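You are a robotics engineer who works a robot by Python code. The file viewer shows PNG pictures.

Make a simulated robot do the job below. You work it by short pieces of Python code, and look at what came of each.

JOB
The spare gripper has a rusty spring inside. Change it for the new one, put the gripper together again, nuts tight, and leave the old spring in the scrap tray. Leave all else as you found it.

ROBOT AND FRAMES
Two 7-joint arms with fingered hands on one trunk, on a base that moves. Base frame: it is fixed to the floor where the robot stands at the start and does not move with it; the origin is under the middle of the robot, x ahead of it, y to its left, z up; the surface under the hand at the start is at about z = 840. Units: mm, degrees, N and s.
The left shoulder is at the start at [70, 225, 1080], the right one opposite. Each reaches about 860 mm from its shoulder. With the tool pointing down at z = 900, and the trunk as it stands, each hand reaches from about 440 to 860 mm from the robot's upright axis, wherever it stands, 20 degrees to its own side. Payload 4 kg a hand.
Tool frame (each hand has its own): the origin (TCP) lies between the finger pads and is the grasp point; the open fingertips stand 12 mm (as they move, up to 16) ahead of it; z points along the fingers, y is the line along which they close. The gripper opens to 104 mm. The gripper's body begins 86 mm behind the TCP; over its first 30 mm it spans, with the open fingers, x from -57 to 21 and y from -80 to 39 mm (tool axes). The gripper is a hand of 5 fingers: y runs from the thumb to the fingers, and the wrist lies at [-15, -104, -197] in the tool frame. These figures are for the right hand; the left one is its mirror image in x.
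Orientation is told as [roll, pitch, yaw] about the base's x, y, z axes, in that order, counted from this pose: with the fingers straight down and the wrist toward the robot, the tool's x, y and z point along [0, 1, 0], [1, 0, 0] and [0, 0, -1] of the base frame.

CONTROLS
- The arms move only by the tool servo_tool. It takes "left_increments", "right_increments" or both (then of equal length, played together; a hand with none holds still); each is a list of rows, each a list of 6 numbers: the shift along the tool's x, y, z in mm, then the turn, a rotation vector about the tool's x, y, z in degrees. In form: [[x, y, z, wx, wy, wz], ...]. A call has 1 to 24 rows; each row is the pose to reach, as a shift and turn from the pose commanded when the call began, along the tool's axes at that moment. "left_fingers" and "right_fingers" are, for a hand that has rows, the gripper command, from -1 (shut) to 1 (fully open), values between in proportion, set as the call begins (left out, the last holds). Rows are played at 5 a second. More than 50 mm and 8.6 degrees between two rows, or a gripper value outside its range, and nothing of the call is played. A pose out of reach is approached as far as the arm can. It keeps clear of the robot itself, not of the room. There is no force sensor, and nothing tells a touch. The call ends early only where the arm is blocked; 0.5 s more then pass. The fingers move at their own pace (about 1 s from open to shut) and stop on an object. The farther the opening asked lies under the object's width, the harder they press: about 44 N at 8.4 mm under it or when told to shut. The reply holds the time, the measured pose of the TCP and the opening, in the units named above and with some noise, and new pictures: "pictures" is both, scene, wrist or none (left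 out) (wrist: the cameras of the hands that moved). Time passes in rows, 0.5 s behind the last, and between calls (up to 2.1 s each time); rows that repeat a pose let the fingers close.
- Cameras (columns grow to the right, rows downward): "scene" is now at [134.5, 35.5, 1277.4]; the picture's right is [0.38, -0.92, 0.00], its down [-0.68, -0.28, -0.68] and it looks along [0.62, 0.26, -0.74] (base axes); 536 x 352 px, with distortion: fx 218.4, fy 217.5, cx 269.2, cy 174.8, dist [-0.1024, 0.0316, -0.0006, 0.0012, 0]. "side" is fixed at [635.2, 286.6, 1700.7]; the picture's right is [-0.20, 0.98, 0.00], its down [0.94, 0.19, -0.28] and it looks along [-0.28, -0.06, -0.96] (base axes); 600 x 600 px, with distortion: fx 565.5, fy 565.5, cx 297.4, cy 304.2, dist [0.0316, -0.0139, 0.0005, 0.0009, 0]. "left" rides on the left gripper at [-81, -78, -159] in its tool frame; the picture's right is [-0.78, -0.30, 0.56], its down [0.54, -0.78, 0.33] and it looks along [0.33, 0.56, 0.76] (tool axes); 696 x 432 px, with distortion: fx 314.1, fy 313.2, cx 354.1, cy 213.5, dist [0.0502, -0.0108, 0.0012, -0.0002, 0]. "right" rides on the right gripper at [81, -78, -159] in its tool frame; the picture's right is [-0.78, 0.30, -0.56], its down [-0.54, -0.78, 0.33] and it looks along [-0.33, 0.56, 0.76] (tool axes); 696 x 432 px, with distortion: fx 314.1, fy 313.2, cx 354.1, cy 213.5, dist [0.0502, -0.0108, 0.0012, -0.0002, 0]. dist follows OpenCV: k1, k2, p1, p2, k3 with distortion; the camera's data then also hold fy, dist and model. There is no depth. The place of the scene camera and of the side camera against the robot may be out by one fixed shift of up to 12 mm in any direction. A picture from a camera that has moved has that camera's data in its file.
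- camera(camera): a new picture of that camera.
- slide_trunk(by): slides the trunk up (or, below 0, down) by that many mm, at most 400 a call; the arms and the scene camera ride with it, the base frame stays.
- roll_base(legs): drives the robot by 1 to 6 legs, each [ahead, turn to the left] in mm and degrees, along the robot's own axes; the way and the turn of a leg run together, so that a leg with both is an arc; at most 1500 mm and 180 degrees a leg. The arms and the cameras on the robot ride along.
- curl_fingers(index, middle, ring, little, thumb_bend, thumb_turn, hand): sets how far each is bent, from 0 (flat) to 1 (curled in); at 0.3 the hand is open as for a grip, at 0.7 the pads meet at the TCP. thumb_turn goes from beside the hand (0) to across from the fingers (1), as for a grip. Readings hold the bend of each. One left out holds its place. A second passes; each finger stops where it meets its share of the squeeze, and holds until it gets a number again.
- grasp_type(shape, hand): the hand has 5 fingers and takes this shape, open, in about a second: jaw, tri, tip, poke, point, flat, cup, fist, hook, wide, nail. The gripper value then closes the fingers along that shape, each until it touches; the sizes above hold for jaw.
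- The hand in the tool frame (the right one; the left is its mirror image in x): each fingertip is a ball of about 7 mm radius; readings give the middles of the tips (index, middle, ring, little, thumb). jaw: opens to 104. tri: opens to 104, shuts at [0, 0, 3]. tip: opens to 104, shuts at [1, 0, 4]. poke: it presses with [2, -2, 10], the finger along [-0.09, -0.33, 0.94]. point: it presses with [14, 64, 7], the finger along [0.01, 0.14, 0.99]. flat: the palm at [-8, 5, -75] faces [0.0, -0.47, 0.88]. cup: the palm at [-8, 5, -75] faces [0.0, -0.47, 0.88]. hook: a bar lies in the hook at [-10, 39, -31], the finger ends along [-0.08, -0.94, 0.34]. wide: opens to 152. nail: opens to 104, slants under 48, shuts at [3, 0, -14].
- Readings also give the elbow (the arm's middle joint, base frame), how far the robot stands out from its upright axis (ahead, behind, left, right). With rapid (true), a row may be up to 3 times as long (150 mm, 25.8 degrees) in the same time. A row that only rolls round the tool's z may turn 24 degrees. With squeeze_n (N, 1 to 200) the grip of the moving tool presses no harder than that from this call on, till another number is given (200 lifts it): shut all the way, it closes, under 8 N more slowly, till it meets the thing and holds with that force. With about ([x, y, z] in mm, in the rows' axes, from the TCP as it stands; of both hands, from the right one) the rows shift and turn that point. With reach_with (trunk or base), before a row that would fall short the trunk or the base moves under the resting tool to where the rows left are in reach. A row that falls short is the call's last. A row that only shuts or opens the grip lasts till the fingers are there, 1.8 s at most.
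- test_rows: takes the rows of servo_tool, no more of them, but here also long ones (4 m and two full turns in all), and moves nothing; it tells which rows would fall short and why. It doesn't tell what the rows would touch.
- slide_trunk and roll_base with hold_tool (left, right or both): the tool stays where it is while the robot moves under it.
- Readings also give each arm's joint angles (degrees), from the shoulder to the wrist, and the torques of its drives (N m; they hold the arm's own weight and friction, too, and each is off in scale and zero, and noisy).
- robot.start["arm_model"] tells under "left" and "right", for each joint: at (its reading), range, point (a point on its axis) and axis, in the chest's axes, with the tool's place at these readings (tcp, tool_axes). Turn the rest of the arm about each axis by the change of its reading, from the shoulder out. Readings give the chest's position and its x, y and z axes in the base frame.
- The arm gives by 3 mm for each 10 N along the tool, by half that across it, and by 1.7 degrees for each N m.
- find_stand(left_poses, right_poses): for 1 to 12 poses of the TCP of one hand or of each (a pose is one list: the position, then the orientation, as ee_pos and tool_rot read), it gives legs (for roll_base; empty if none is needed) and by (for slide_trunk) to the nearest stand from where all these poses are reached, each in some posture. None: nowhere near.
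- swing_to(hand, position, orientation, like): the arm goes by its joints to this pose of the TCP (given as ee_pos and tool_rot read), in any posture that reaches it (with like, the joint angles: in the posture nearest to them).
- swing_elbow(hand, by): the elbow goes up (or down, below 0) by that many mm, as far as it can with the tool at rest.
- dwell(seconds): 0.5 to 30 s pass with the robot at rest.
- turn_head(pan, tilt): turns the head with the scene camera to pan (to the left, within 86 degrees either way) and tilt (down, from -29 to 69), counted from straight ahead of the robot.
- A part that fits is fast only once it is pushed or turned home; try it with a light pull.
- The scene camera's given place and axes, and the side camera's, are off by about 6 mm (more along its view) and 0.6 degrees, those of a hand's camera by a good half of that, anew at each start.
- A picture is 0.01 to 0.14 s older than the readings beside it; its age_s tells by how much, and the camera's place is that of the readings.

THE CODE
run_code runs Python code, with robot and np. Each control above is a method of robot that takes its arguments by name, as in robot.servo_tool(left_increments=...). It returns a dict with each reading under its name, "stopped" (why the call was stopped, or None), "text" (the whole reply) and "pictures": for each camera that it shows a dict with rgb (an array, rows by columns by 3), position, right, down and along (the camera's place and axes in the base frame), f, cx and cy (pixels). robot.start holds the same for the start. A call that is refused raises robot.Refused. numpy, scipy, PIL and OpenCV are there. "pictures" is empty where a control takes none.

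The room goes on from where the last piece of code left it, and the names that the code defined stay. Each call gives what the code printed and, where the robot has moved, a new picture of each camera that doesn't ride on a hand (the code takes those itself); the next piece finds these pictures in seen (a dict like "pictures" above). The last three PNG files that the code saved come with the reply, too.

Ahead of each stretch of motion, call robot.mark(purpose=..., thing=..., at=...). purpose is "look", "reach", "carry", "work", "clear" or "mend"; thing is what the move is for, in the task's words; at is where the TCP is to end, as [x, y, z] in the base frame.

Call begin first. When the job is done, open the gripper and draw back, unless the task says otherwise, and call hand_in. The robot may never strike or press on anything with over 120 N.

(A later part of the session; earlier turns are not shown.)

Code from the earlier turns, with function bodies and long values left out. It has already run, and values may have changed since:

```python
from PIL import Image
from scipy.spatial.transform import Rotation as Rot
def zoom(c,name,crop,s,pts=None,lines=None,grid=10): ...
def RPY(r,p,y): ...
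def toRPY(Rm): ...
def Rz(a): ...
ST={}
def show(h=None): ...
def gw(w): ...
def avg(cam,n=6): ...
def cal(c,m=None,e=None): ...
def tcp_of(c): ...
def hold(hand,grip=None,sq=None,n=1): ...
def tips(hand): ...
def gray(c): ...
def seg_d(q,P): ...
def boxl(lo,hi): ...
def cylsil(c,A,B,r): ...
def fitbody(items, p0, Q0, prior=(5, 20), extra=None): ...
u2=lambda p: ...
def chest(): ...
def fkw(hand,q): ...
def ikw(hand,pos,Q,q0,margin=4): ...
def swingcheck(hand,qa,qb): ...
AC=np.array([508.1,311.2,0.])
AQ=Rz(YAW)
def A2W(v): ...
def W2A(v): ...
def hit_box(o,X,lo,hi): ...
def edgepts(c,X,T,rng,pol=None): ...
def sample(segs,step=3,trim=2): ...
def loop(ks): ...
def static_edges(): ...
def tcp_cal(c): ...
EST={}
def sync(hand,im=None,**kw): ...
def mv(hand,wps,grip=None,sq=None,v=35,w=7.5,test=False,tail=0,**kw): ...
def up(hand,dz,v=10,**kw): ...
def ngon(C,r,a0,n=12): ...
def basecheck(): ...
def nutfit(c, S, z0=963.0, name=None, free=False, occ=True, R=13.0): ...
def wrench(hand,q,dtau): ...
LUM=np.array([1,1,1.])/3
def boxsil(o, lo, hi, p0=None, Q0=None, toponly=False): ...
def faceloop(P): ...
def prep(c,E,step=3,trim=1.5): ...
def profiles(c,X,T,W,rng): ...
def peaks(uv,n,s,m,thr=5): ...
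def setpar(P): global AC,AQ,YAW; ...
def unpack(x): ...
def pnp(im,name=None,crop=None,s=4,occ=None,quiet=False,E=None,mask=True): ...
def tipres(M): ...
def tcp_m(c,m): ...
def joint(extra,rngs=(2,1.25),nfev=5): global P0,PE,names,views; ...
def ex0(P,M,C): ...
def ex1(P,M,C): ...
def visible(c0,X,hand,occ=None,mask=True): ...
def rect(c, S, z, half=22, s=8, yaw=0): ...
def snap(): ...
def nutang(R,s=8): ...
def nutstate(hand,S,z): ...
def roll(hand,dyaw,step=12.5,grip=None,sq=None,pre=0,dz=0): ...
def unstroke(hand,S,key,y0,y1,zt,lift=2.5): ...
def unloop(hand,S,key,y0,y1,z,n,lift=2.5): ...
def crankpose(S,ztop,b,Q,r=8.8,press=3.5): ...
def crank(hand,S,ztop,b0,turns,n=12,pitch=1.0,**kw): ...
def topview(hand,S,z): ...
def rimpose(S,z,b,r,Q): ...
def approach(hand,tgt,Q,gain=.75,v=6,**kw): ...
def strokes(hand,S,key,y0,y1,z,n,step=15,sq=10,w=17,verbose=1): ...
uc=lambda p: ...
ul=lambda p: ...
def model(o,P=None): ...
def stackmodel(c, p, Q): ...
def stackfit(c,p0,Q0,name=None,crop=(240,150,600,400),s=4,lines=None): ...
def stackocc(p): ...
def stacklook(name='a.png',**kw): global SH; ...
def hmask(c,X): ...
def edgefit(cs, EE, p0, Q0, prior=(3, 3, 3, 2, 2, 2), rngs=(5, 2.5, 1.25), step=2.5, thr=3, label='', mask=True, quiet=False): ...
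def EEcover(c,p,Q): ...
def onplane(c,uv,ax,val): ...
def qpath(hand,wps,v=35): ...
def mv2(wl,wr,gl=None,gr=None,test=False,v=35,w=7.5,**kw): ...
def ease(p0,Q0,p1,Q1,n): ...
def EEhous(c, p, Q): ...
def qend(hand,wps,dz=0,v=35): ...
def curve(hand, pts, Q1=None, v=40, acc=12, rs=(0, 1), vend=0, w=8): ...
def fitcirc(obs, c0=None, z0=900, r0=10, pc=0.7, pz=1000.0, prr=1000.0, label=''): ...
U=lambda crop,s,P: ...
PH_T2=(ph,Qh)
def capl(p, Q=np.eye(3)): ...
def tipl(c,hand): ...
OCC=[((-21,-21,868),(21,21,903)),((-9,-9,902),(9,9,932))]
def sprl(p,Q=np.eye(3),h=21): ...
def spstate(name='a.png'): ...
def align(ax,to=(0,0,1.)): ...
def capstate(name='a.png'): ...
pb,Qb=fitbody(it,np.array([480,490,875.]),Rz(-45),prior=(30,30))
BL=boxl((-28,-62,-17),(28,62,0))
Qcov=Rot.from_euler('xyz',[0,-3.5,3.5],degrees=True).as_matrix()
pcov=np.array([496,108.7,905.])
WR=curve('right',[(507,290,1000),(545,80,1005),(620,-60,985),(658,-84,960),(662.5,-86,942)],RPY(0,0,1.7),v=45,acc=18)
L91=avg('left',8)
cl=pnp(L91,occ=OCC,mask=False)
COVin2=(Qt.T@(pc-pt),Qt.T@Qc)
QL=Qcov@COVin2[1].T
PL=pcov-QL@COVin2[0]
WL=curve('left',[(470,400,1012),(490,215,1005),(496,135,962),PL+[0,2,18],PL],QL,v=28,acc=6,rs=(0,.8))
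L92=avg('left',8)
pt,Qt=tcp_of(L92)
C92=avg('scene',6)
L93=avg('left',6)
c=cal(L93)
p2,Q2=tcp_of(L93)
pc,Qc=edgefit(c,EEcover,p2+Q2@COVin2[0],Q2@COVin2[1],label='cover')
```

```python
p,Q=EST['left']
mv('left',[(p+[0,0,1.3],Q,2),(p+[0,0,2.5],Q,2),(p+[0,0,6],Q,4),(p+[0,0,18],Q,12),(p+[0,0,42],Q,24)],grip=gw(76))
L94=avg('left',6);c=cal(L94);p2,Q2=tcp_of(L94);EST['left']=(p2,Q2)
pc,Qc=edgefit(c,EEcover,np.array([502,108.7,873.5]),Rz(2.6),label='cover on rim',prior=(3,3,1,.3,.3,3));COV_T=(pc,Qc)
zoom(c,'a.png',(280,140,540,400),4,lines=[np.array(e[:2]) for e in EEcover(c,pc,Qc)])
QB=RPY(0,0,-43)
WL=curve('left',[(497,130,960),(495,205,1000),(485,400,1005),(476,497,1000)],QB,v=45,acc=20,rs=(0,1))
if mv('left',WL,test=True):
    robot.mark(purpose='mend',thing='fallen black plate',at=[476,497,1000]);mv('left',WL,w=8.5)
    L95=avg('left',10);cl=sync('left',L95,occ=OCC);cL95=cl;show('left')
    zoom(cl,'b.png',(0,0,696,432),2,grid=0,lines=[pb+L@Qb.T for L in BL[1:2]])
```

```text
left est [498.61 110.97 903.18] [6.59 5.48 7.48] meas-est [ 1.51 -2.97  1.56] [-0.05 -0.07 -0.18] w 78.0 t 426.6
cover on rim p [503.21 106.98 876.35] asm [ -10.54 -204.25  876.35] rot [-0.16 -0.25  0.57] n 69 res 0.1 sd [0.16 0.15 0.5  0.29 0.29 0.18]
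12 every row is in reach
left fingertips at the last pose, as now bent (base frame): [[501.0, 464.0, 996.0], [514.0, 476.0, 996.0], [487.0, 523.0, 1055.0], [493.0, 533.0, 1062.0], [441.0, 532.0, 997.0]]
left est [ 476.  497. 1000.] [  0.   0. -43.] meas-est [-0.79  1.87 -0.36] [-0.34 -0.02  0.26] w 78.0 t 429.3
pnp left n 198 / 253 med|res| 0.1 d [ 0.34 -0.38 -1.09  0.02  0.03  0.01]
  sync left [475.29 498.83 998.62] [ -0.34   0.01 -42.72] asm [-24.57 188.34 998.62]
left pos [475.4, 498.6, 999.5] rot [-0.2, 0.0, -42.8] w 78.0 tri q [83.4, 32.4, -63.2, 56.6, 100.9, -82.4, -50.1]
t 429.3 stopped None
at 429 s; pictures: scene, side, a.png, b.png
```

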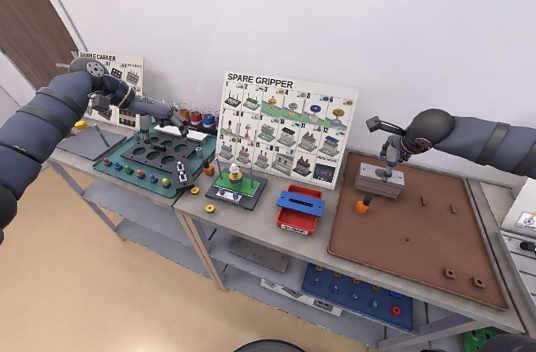

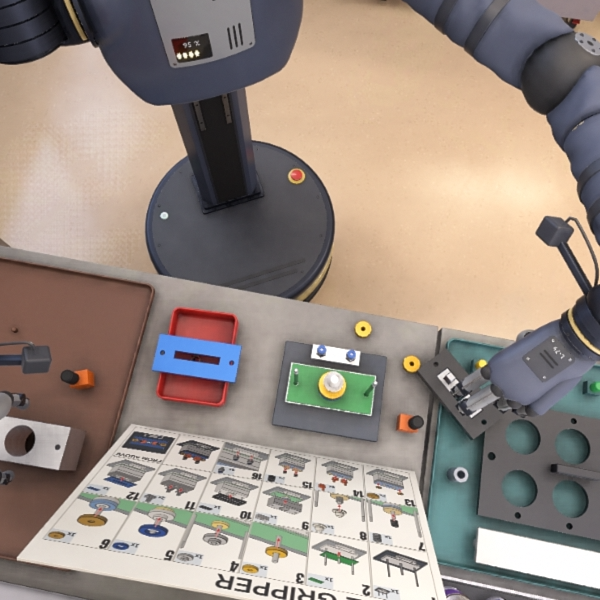

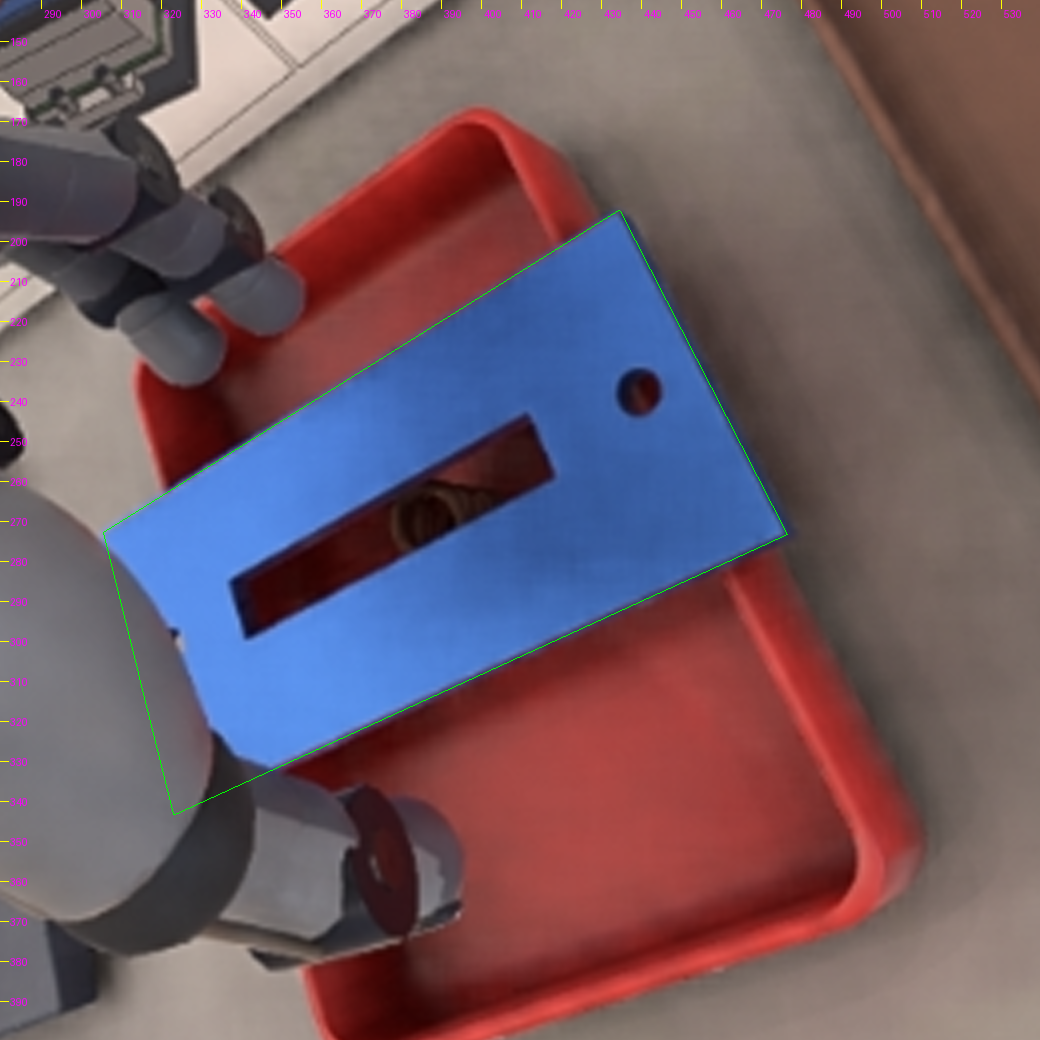

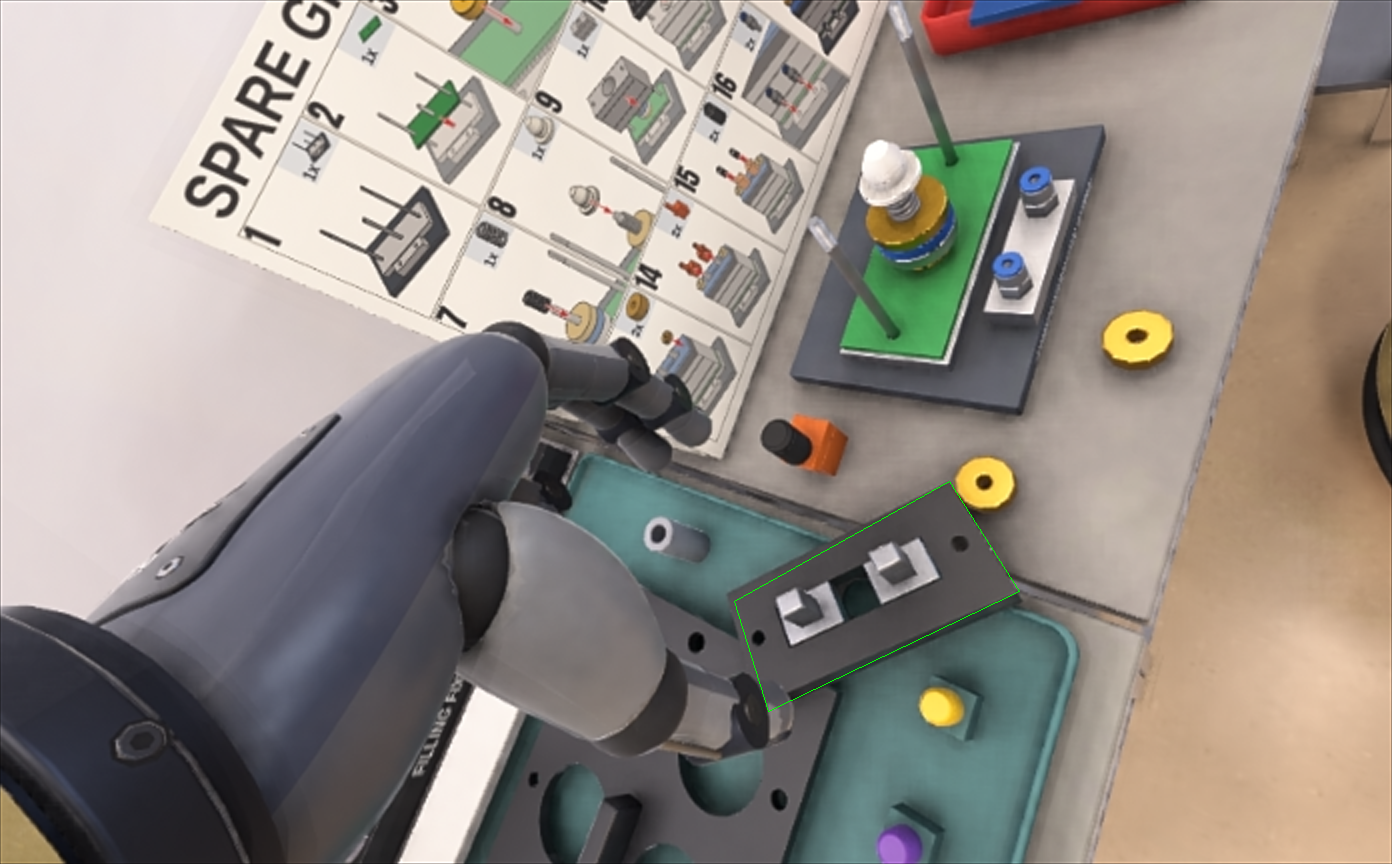

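```python
R96=avg('right',12);c=cal(R96);pt,Qt=tcp_of(R96);EST['right']=(pt,Qt)
ph,Qh=edgefit(c,EEhous,PH_T2[0],Rz(1.6),label='housing',prior=(3,3,.7,.3,.3,3));yh=Rot.from_matrix(Qh).as_euler('xyz',degrees=True)[2];print(pt,yh)
robot.mark(purpose='reach',thing='housing',at=[float(x) for x in ph-[0,0,9]])
approach('right',ph+[0,0,-9],RPY(0,0,yh),v=8,grip=gw(66))
R97=avg('right',12);c=cal(R97);pt,Qt=tcp_of(R97);EST['right']=(pt,Qt);tips('right')
ph,Qh=edgefit(c,EEhous,ph,Qh,label='housing',prior=(3,3,.7,.3,.3,3));print(pt,Qt.T@(ph-pt),toRPY(Qt),Rot.from_matrix(Qh).as_euler('xyz',degrees=True))
zoom(c,'a.png',(180,140,460,400),4,lines=[np.array(e[:2]) for e in EEhous(c,ph,Qh)])
```

```text
housing p [662.44 -87.47 914.38] asm [ 141.72 -404.22  914.38] rot [-0.07  0.22 -0.41] n 61 res 0.07 sd [0.22 0.1  0.49 0.28 0.27 0.21]
[663.   -87.2  937.79] 1.6166578384387236
right est [662.58 -87.4  905.38] [ 0.   -0.    1.62] meas-est [ 0.68  1.   -0.5 ] [-0.14  0.1  -0.04] w 65.6 t 430.8
tips [[8.1, 40.5, 4.1], [-9.6, 40.2, 4.7], [-24.4, -6.7, -54.5], [-35.5, -9.0, -62.0], [-0.7, -41.2, 3.4]] w 65.6 tq [10.01, -4.81, 6.23, -1.61, -0.85, -0.18, 0.46]
housing p [663.64 -86.99 914.94] asm [ 142.93 -403.78  914.94] rot [ 0.03  0.13 -0.51] n 53 res 0.05 sd [0.22 0.1  0.32 0.22 0.25 0.18]
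[663.42 -86.41 905.65] [-0.6   0.18 -9.29] [-0.14  0.1   1.58] [0.03 0.13 1.52]
at 431 s; pictures: scene, side, a.png
```

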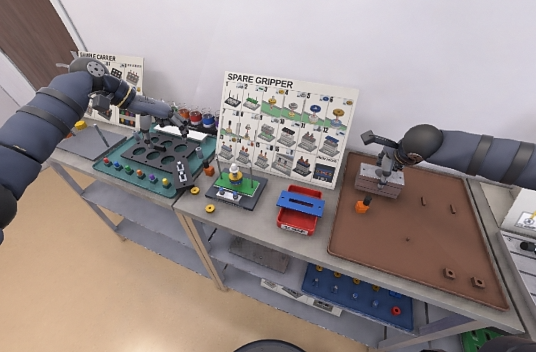

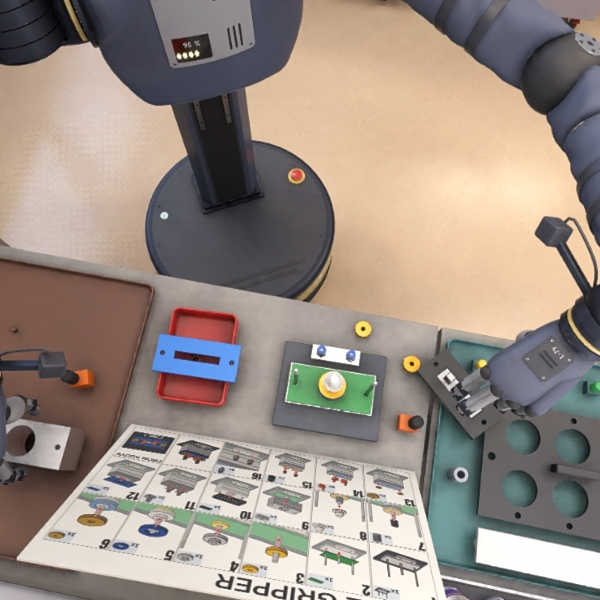

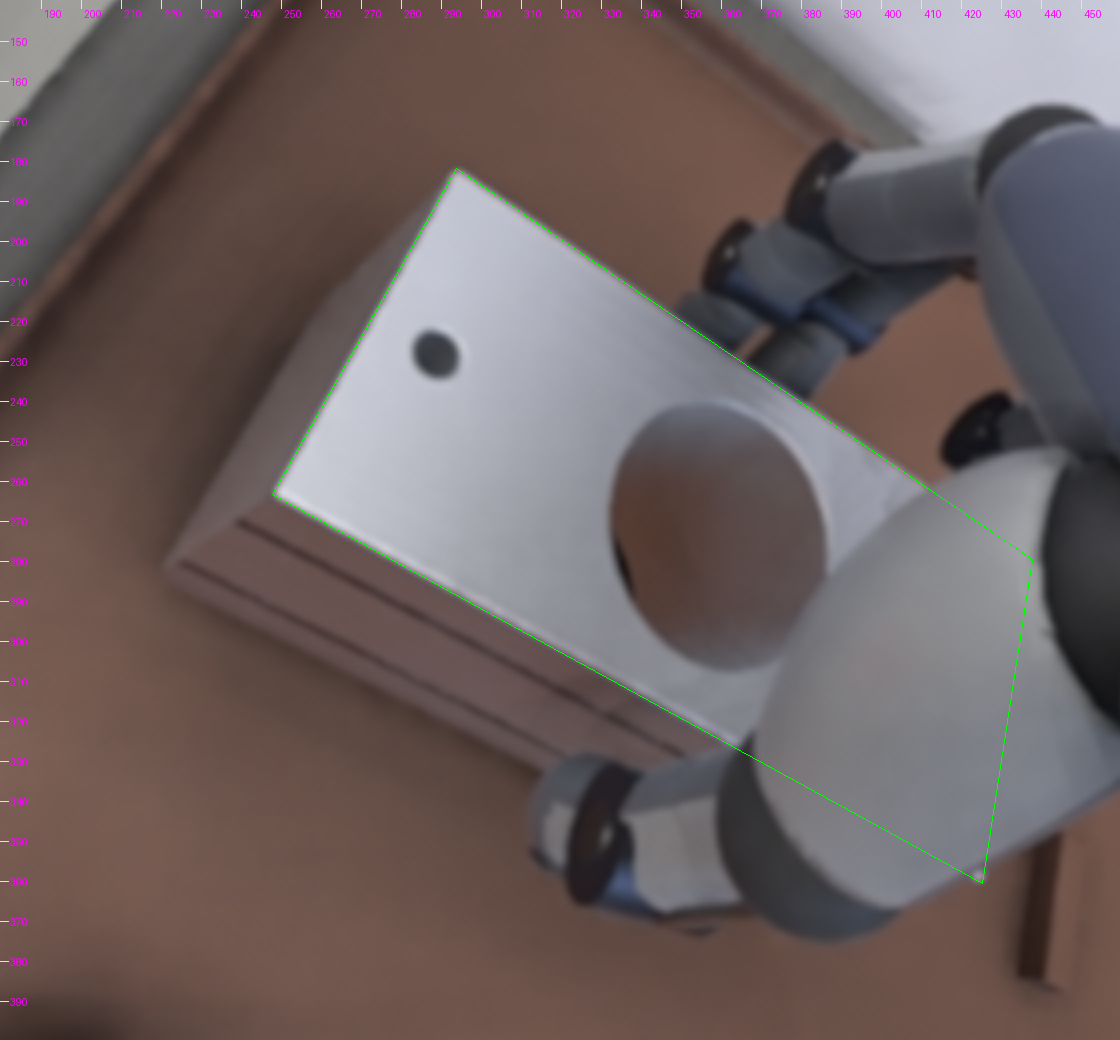

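```python
hold('right',gw(38),24,n=4);tips('right')
robot.mark(purpose='carry',thing='housing',at=[507,312,1035])
p,Q=EST['right'];mv('right',[(p+[0,0,8],Q,4),(p+[-1,0,26],Q,9)])
R98=avg('right',10);c=cal(R98);pt,Qt=tcp_of(R98);EST['right']=(pt,Qt);tips('right')
ph,Qh=edgefit(c,EEhous,pt+[0,-.6,8],Qh,label='housing');HOUSin=(Qt.T@(ph-pt),Qt.T@Qh);print(HOUSin[0],Rot.from_matrix(Qh).as_euler('xyz',degrees=True))
zoom(c,'a.png',(180,140,460,400),4,lines=[np.array(e[:2]) for e in EEhous(c,ph,Qh)])
```

```text
tips [[8.1, 33.5, 4.3], [-9.2, 32.7, 4.1], [-24.8, -6.4, -62.9], [-35.5, -8.2, -67.7], [-0.2, -32.0, 4.0]] w 46.8 tq [9.7, -6.39, 6.25, -0.54, -0.45, -0.35, 0.46]
right est [662.42 -86.41 931.65] [-0.14  0.1   1.58] meas-est [ 0.46 -0.57  0.71] [-0.05  0.14  0.16] w 44.6 t 434.3
tips [[8.2, 32.2, 4.8], [-9.2, 32.7, 4.1], [-25.2, -3.5, -67.1], [-36.1, -5.6, -70.9], [-0.2, -32.0, 4.0]] w 44.6 tq [13.29, -6.49, 9.99, -2.1, -1.6, -0.41, 0.6]
housing p [661.73 -86.87 942.  ] asm [ 141.02 -403.59  942.  ] rot [-0.35  0.36  0.14] n 54 res 0.05 sd [0.35 0.17 0.53 0.53 0.68 0.18]
[ 0.4  -1.56 -8.87] [-0.35  0.36  2.17]
at 434 s; pictures: scene, side, a.png
```

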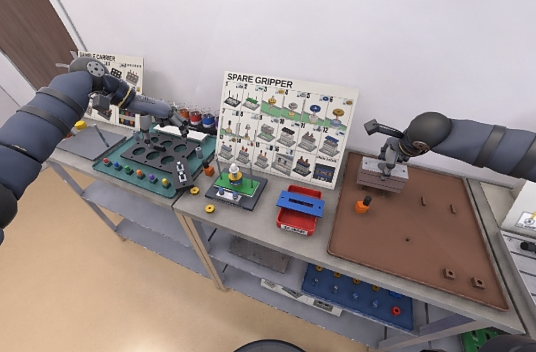

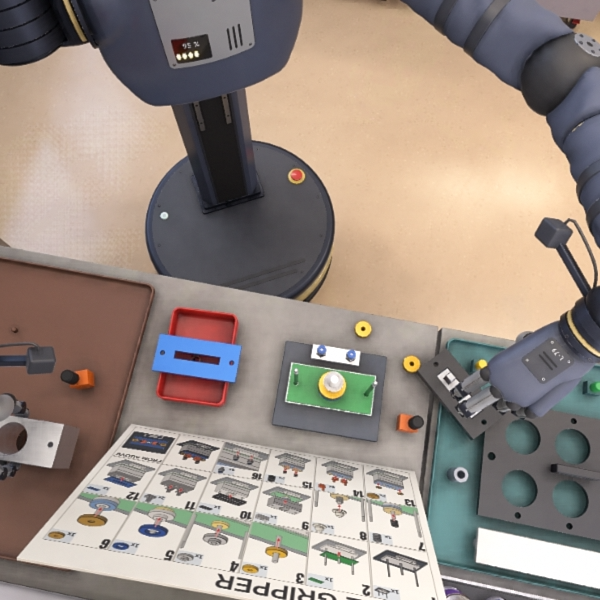

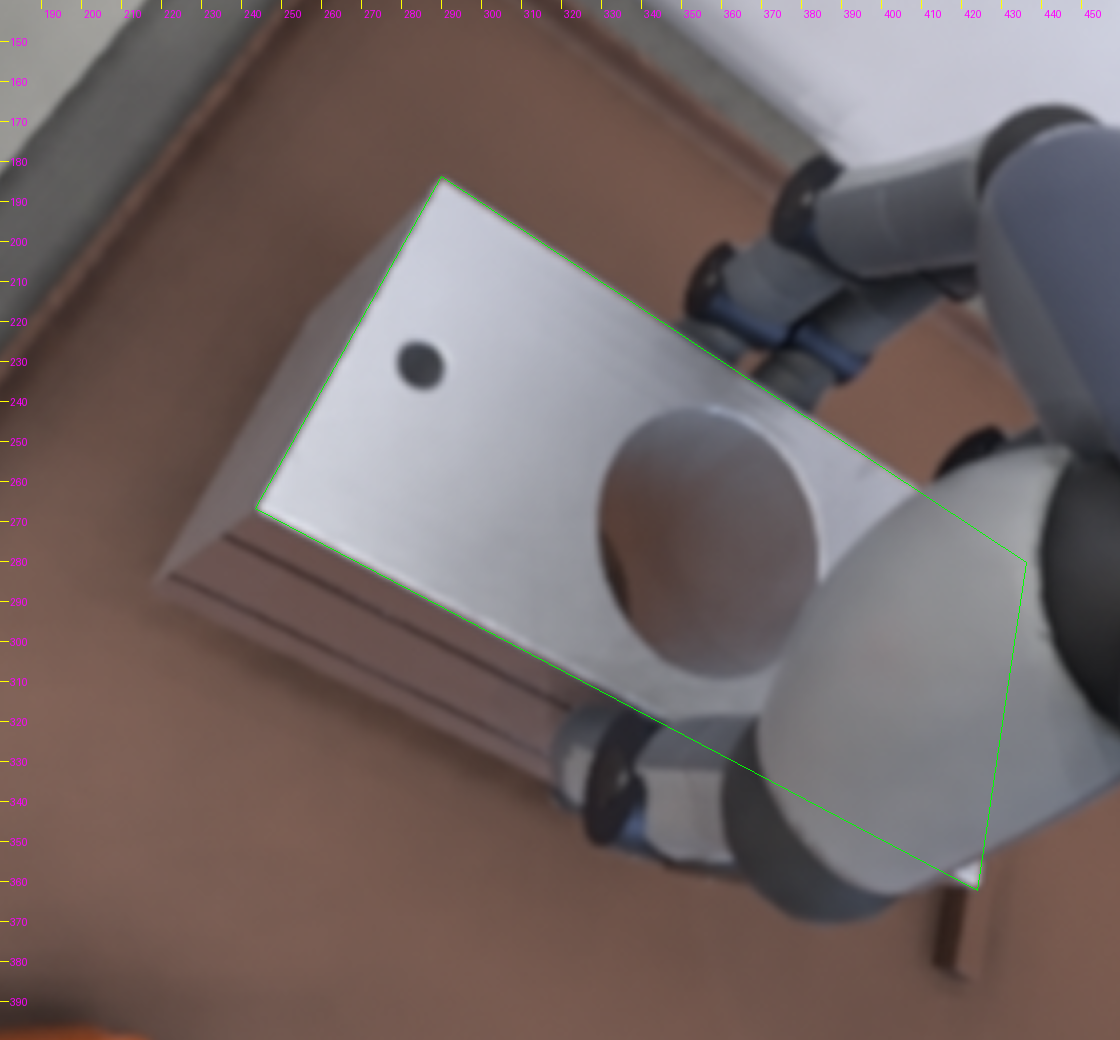

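```python
QH=AQ@HOUSin[1].T;QH=RPY(0,0,toRPY(QH)[2]);PHh=A2W((0,0,1045))-QH@HOUSin[0];print(PHh,toRPY(QH))
W=curve('right',[(645,-84,968),(580,-50,1005),(535,80,1035),(510,270,1044),PHh+[0,-8,3],PHh],QH,v=38,acc=11)
print([w[0].round().tolist() for w in W])
if mv('right',W,test=True):
    mv('right',W)
    OCCH=OCC+[((-31,-65,975),(31,65,1060))]
    R99=avg('right',10);c=sync('right',R99,occ=OCCH);pt,Qt=EST['right'];cR99=c;tips('right')
    L99=avg('left',10);cl=pnp(L99,occ=OCCH);cL99=cl
    ph,Qh=edgefit(c,EEhous,pt+Qt@HOUSin[0],Qt@HOUSin[1],label='housing R');print(Qt.T@(ph-pt),'foot',W2A(ph+Qh@[0,0,-61]))
    HB=boxl((-28,-62,-61),(28,62,0))
    zoom(c,'a.png',(180,140,460,400),4,lines=[ph+L@Qh.T for L in HB])
    zoom(cl,'b.png',(300,0,560,190),5,lines=[ph+L@Qh.T for L in HB])
```

```text
[ 508.08  311.13 1036.13] [0.  0.  1.6]
[[660.0, -87.0, 943.0], [650.0, -85.0, 962.0], [627.0, -78.0, 982.0], [597.0, -64.0, 996.0], [573.0, -41.0, 1009.0], [558.0, -9.0, 1020.0], [548.0, 25.0, 1027.0], [539.0, 60.0, 1033.0], [532.0, 95.0, 1036.0], [526.0, 131.0, 1039.0], [521.0, 167.0, 1041.0], [516.0, 203.0, 1043.0], [513.0, 239.0, 1044.0], [510.0, 268.0, 1044.0], [509.0, 290.0, 1042.0], [508.0, 304.0, 1039.0], [508.0, 311.0, 1036.0]]
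17 every row is in reach
right fingertips at the last pose, as now bent (base frame): [[538.0, 321.0, 1031.0], [539.0, 304.0, 1031.0], [503.0, 286.0, 1101.0], [501.0, 274.0, 1106.0], [474.0, 310.0, 1032.0]]
right est [ 508.08  311.13 1036.13] [0.  0.  1.6] meas-est [-0.86 -0.77  0.89] [0.16 0.01 0.05] w 44.1 t 438.7
pnp right n 159 / 159 med|res| 0.13 d [ 0.09 -0.48 -0.4  -0.   -0.01 -0.03]
  sync right [ 507.42  310.1  1037.17] [0.16 0.01 1.63] asm [   0.85   -1.42 1037.17]
tips [[8.2, 32.2, 4.8], [-9.3, 33.3, 4.1], [-25.2, -3.5, -67.1], [-36.1, -5.6, -70.9], [-0.2, -32.0, 4.0]] w 44.1 tq [21.74, 2.04, 7.99, -4.31, -1.78, 0.27, 0.53]
pnp left n 184 / 225 med|res| 0.09 d [-0.36 -0.64 -0.62  0.01  0.01 -0.01]
housing R p [ 506.39  310.11 1045.1 ] asm [  -0.18   -1.37 1045.1 ] rot [ 0.45  0.96 -0.12] n 50 res 0.05 sd [0.39 0.18 0.58 0.55 0.73 0.2 ]
[ 0.06 -1.03 -7.93] foot [ -1.19  -0.89 984.1 ]
at 439 s; pictures: scene, side, a.png, b.png
```

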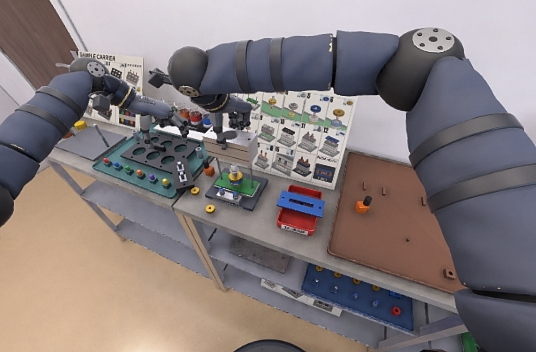

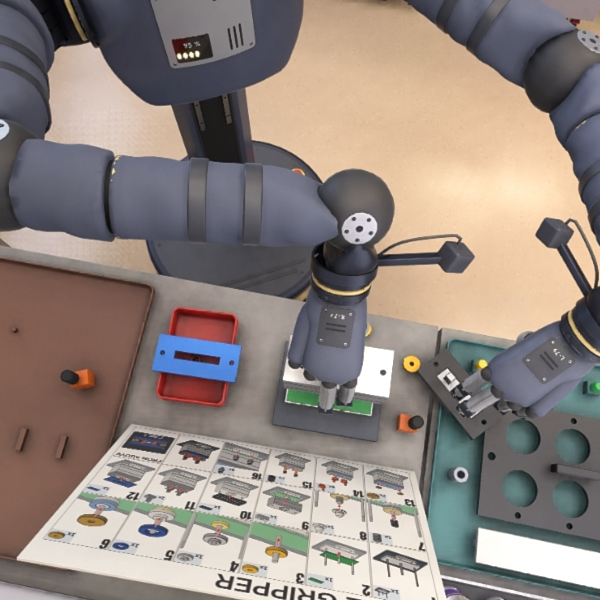

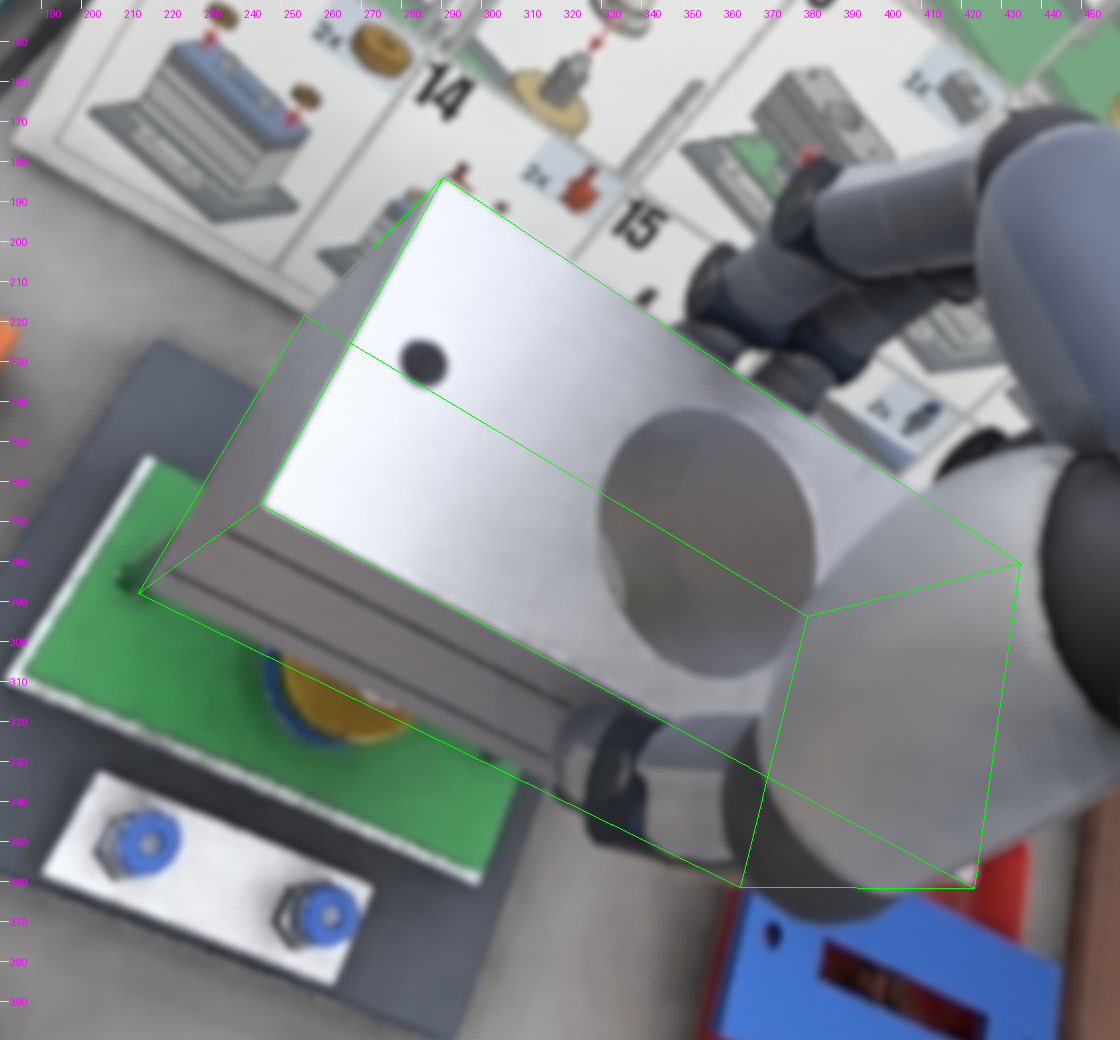

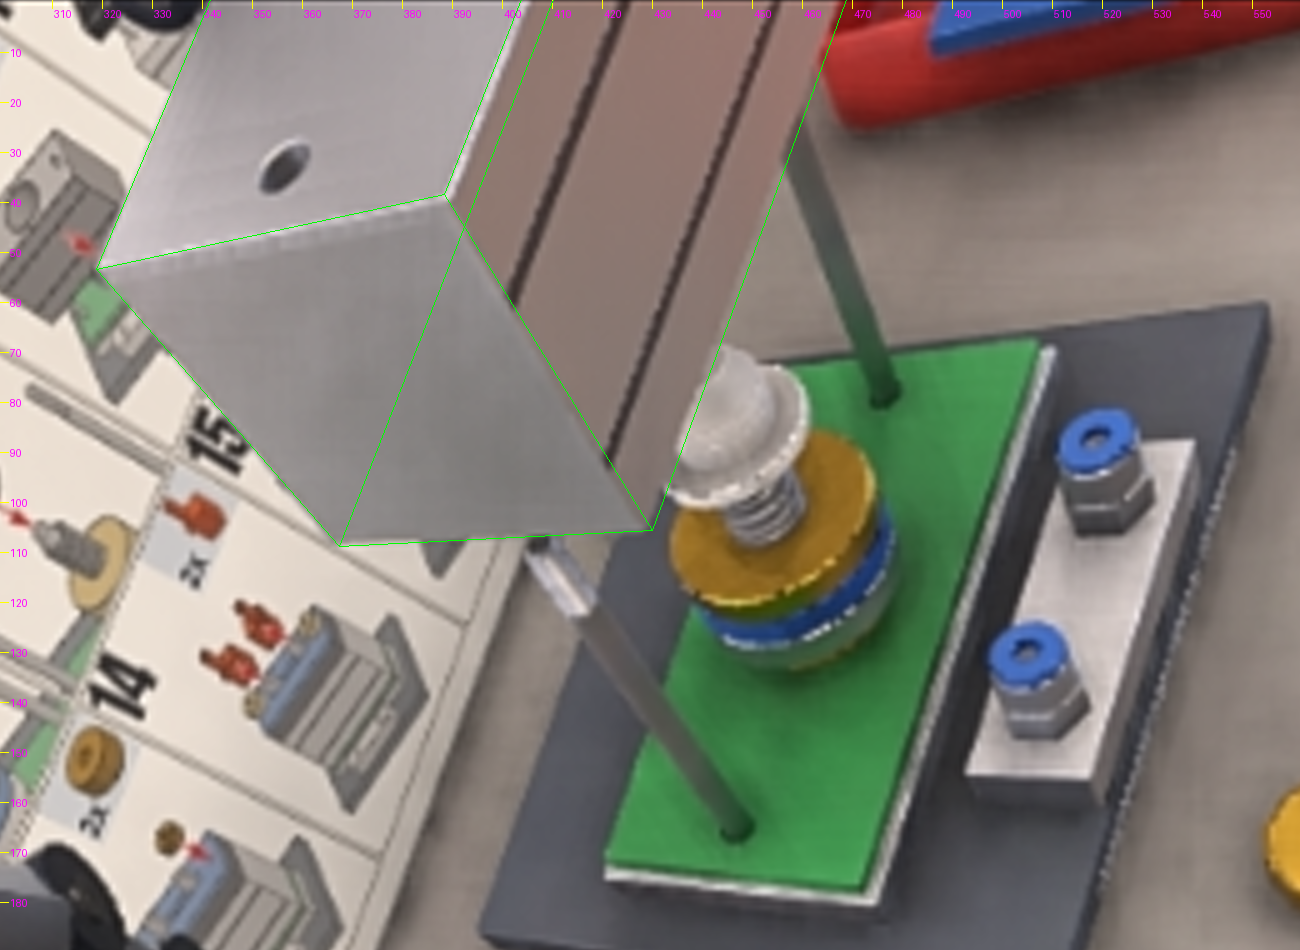

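```python
HH=61.
def EEhous2(c,p,Q):
    W=lambda v:p+Q@np.array(v,float)
    if c['cam']=='right': return EEhous(c,p,Q)+[(W((-28,55,-HH)),W((-28,25,-HH)),W((-28,40,-30)),np.array([.5,-1,.5]))]
    return [(W((-28,62,0)),W((-28,20,0)),W((0,40,0)),LUM),(W((28,62,0)),W((28,20,0)),W((0,40,0)),-LUM),(W((28,62,0)),W((28,62,-HH)),W((0,62,-30)),-LUM),(W((28,62,-HH)),W((0,62,-HH)),W((0,62,-30)),-LUM),
            (W((-28,62,-3)),W((-28,62,-HH)),W((-28,40,-30)),np.array([1,-.5,-.5])),(W((-28,62,0)),W((28,62,0)),W((0,40,0)),LUM),(W((-12,62,-HH)),W((-28,62,-HH)),W((0,62,-30)),LUM)]
def hstate(occ,ph,Qh,name='a.png'):
    R=avg('right',10);c=sync('right',R,occ=occ);pt,Qt=EST['right'];cl=pnp(avg('left',10),occ=occ,quiet=True)
    ph,Qh=edgefit([c,cl],EEhous2,pt+Qt@HOUSin[0],Qt@HOUSin[1],label='housing',rngs=(4,2.5,1.25))
    print('  in hand',Qt.T@(ph-pt),'holes',W2A(ph+Qh@[0,52,-HH]),W2A(ph+Qh@[0,-52,-HH]),'w',ST['right_grip_width'])
    A=zoom(c,None,(180,140,460,400),3,lines=[ph+L@Qh.T for L in HB[:2]]);B=zoom(cl,None,(300,0,560,195),4,lines=[ph+L@Qh.T for L in HB])
    Wd=Image.new('RGB',(1880,780));Wd.paste(A,(0,0));Wd.paste(B,(840,0));Wd.save(name);return ph,Qh
ph,Qh=hstate(OCCH,ph,Qh)
```

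```text
pnp right n 159 / 159 med|res| 0.12 d [ 0.08 -0.48 -0.4  -0.   -0.01 -0.03]
  sync right [ 507.41  310.1  1037.16] [0.16 0.01 1.63] asm [   0.85   -1.41 1037.16]
housing p [ 506.63  309.96 1044.91] asm [   0.06   -1.52 1044.91] rot [-0.01 -0.13 -0.2 ] n 148 res 0.16 sd [0.13 0.08 0.16 0.12 0.13 0.13]
  in hand [-0.09 -0.79 -7.75] holes [  0.39  50.47 983.89] [  0.01 -53.54 983.91] w 44.1
at 439 s; pictures: a.png
```

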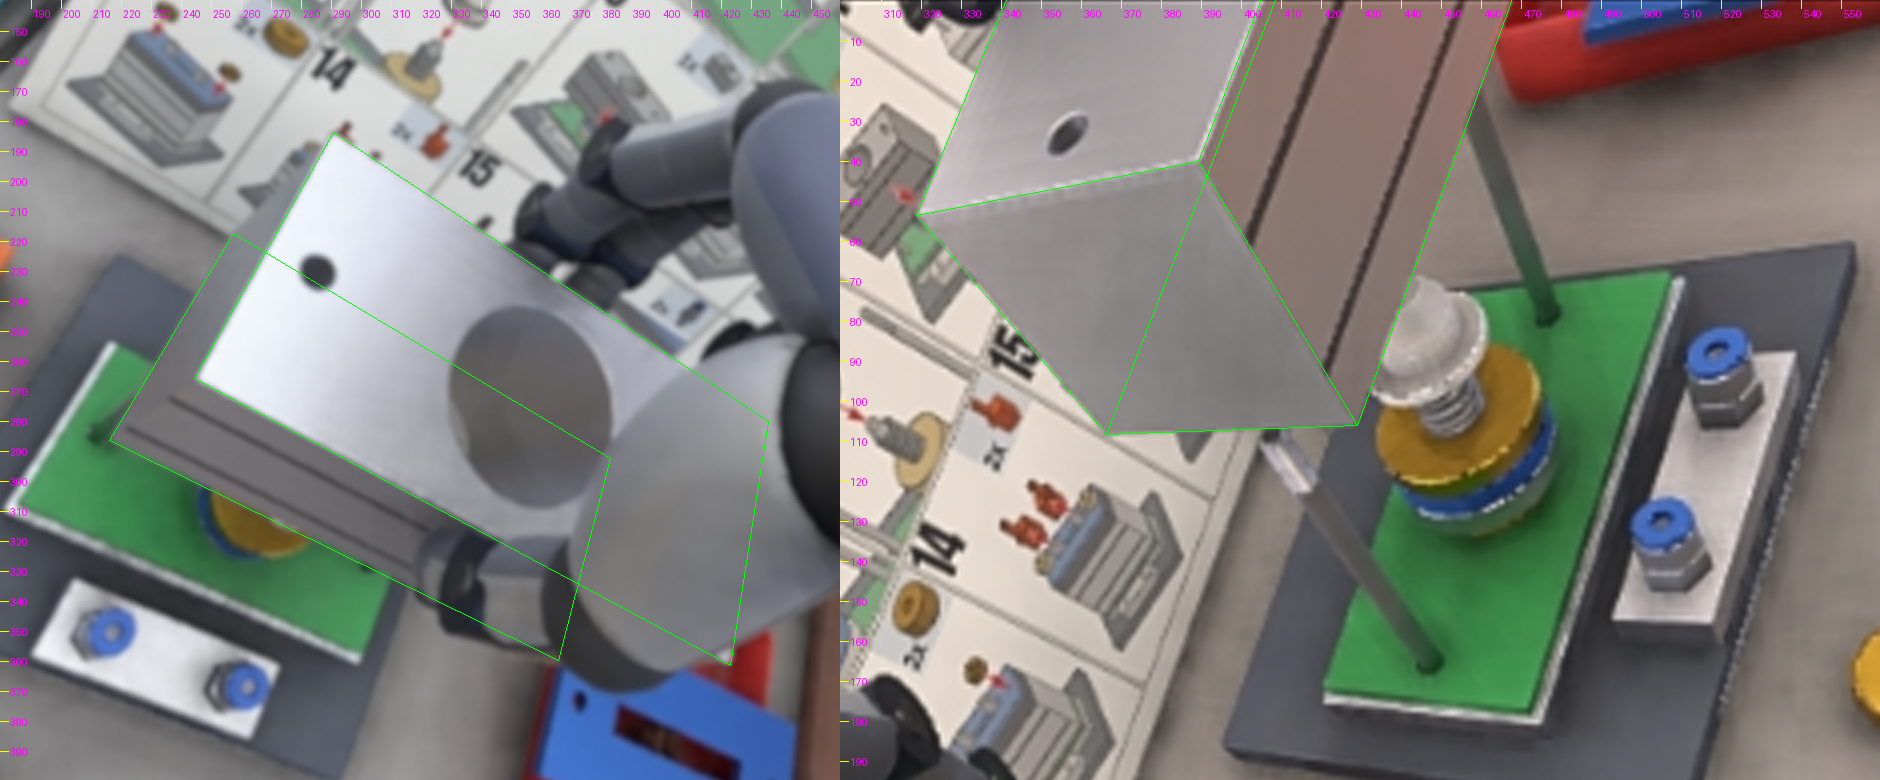

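```python
pt,Qt=EST['right'];HOUSin=(Qt.T@(ph-pt),Qt.T@Qh)
def hcorr(ph,Qh,dz,g=.8,v=4):
    pt,Qt=EST['right'];f=ph+Qh@[0,0,-HH];yw=Rot.from_matrix(AQ.T@Qh).as_euler('xyz',degrees=True)[2]
    mv('right',[(pt+np.r_[g*(AC[:2]-f[:2]),dz],Rz(-g*yw)@Qt,v)])
hcorr(ph,Qh,-11.5)
ph,Qh=hstate(OCC+[((-31,-65,965),(31,65,1050))],ph,Qh)
```

```text
right est [ 507.21  311.32 1025.66] [0.16 0.01 1.79] meas-est [-0.81  0.29 -1.48] [ 0.01  0.06 -0.22] w 44.1 t 439.8
pnp right n 153 / 153 med|res| 0.14 d [-0.82 -0.57  0.04 -0.01  0.01 -0.02]
  sync right [ 505.72  310.91 1024.61] [0.16 0.07 1.55] asm [  -0.81   -0.54 1024.61]
housing p [ 505.02  310.68 1032.08] asm [  -1.52   -0.74 1032.08] rot [ 0.07 -0.11 -0.18] n 148 res 0.16 sd [0.14 0.08 0.17 0.12 0.14 0.13]
  in hand [-0.19 -0.72 -7.47] holes [ -1.23  51.34 971.13] [ -1.57 -52.68 970.99] w 44.1
at 440 s; pictures: scene, side, a.png
```

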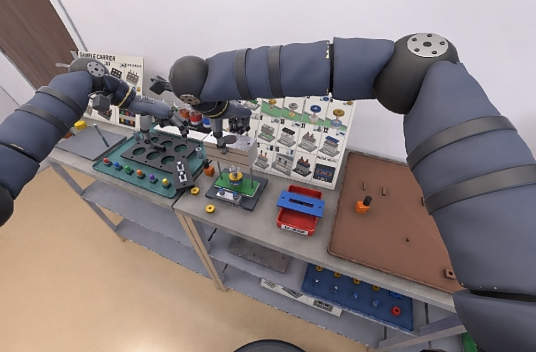

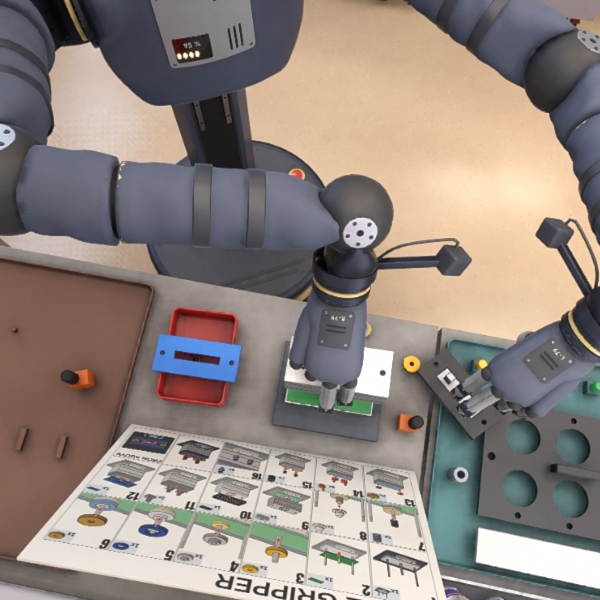

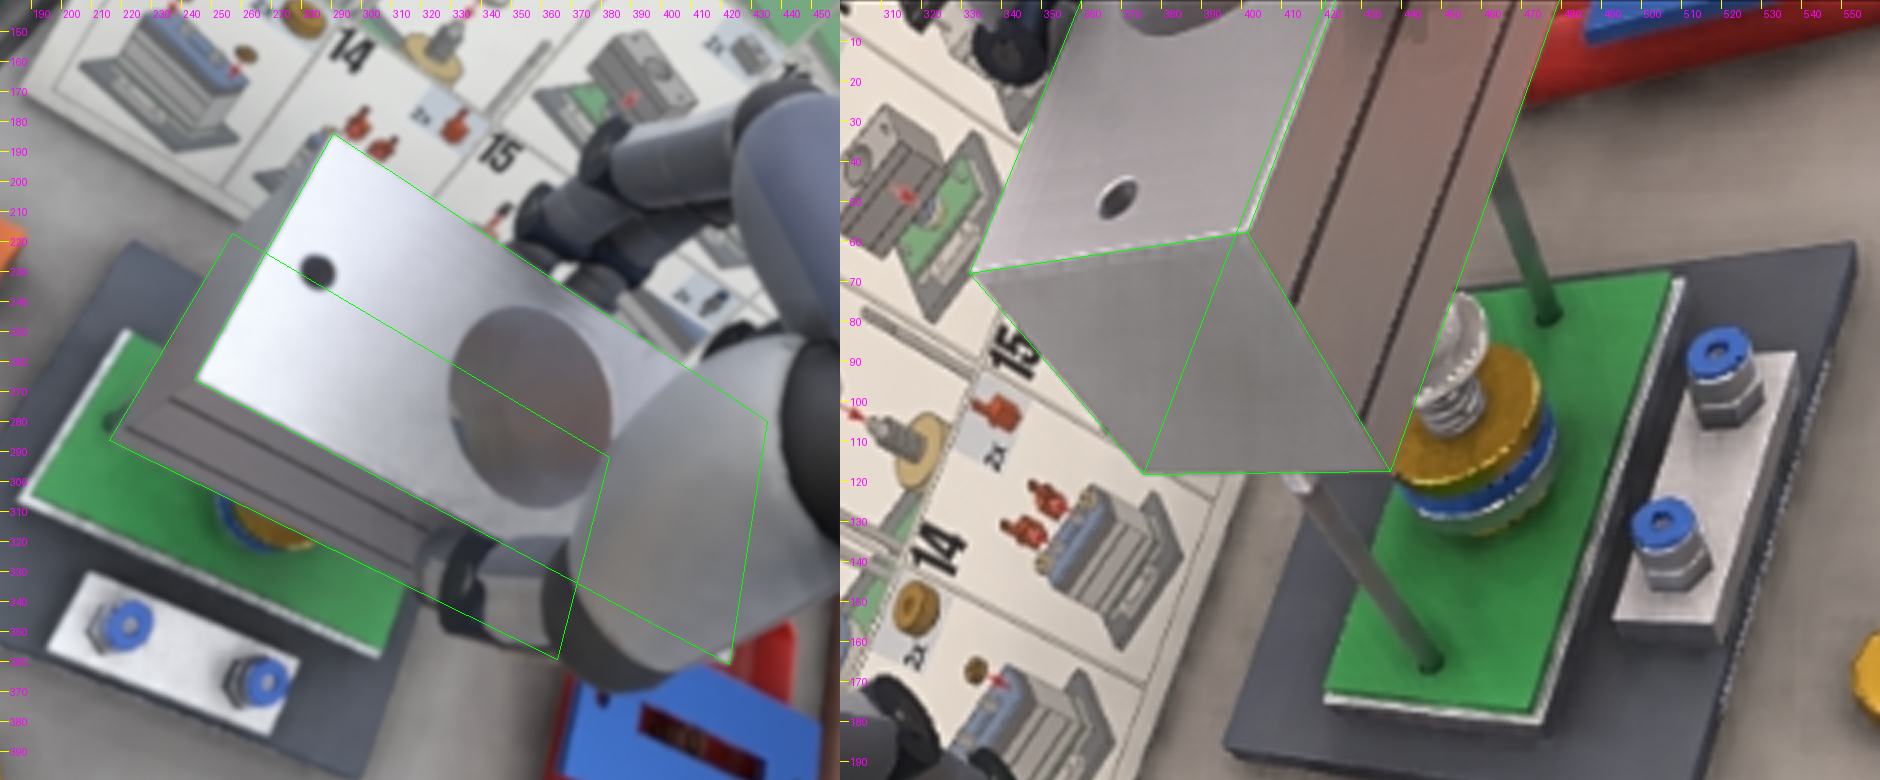

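```python
robot.mark(purpose='work',thing='housing onto the studs',at=[507.2,311.6,921])
pt,Qt=EST['right'];f=ph+Qh@[0,0,-HH];d=np.r_[.85*(AC[:2]-f[:2]),0];Qt2=Rz(.15)@Qt;tqh=np.array(ST['right_joint torques'])
mv('right',[(pt+d+[0,0,-.3],Qt2,2),(pt+d+[0,0,-1],Qt2,1),(pt+d+[0,0,-9],Qt2,2)])
ph,Qh=hstate(OCC+[((-31,-65,955),(31,65,1040))],ph,Qh);print(wrench('right',ST['right_joint angles'],np.array(ST['right_joint torques'])-tqh))
```

```text
right est [ 506.89  311.53 1015.61] [0.16 0.07 1.7 ] meas-est [-0.15  1.16 -0.64] [ 0.04 -0.02 -0.08] w 44.1 t 441.1
pnp right n 150 / 150 med|res| 0.14 d [ 0.79 -0.35 -0.23 -0.   -0.02 -0.01]
  sync right [ 507.41  312.23 1015.73] [0.2  0.03 1.61] asm [   0.92    0.72 1015.73]
housing p [ 506.82  312.15 1023.05] asm [   0.33    0.65 1023.05] rot [-0.6  -0.17 -0.06] n 161 res 0.16 sd [0.14 0.08 0.17 0.13 0.13 0.14]
  in hand [-0.04 -0.6  -7.32] holes [  0.58  52.01 961.5 ] [  0.45 -52.   962.58] w 44.1
[ 0.14  1.37 -0.94 -0.05 -0.04 -0.21]
at 441 s; pictures: scene, side, a.png
```

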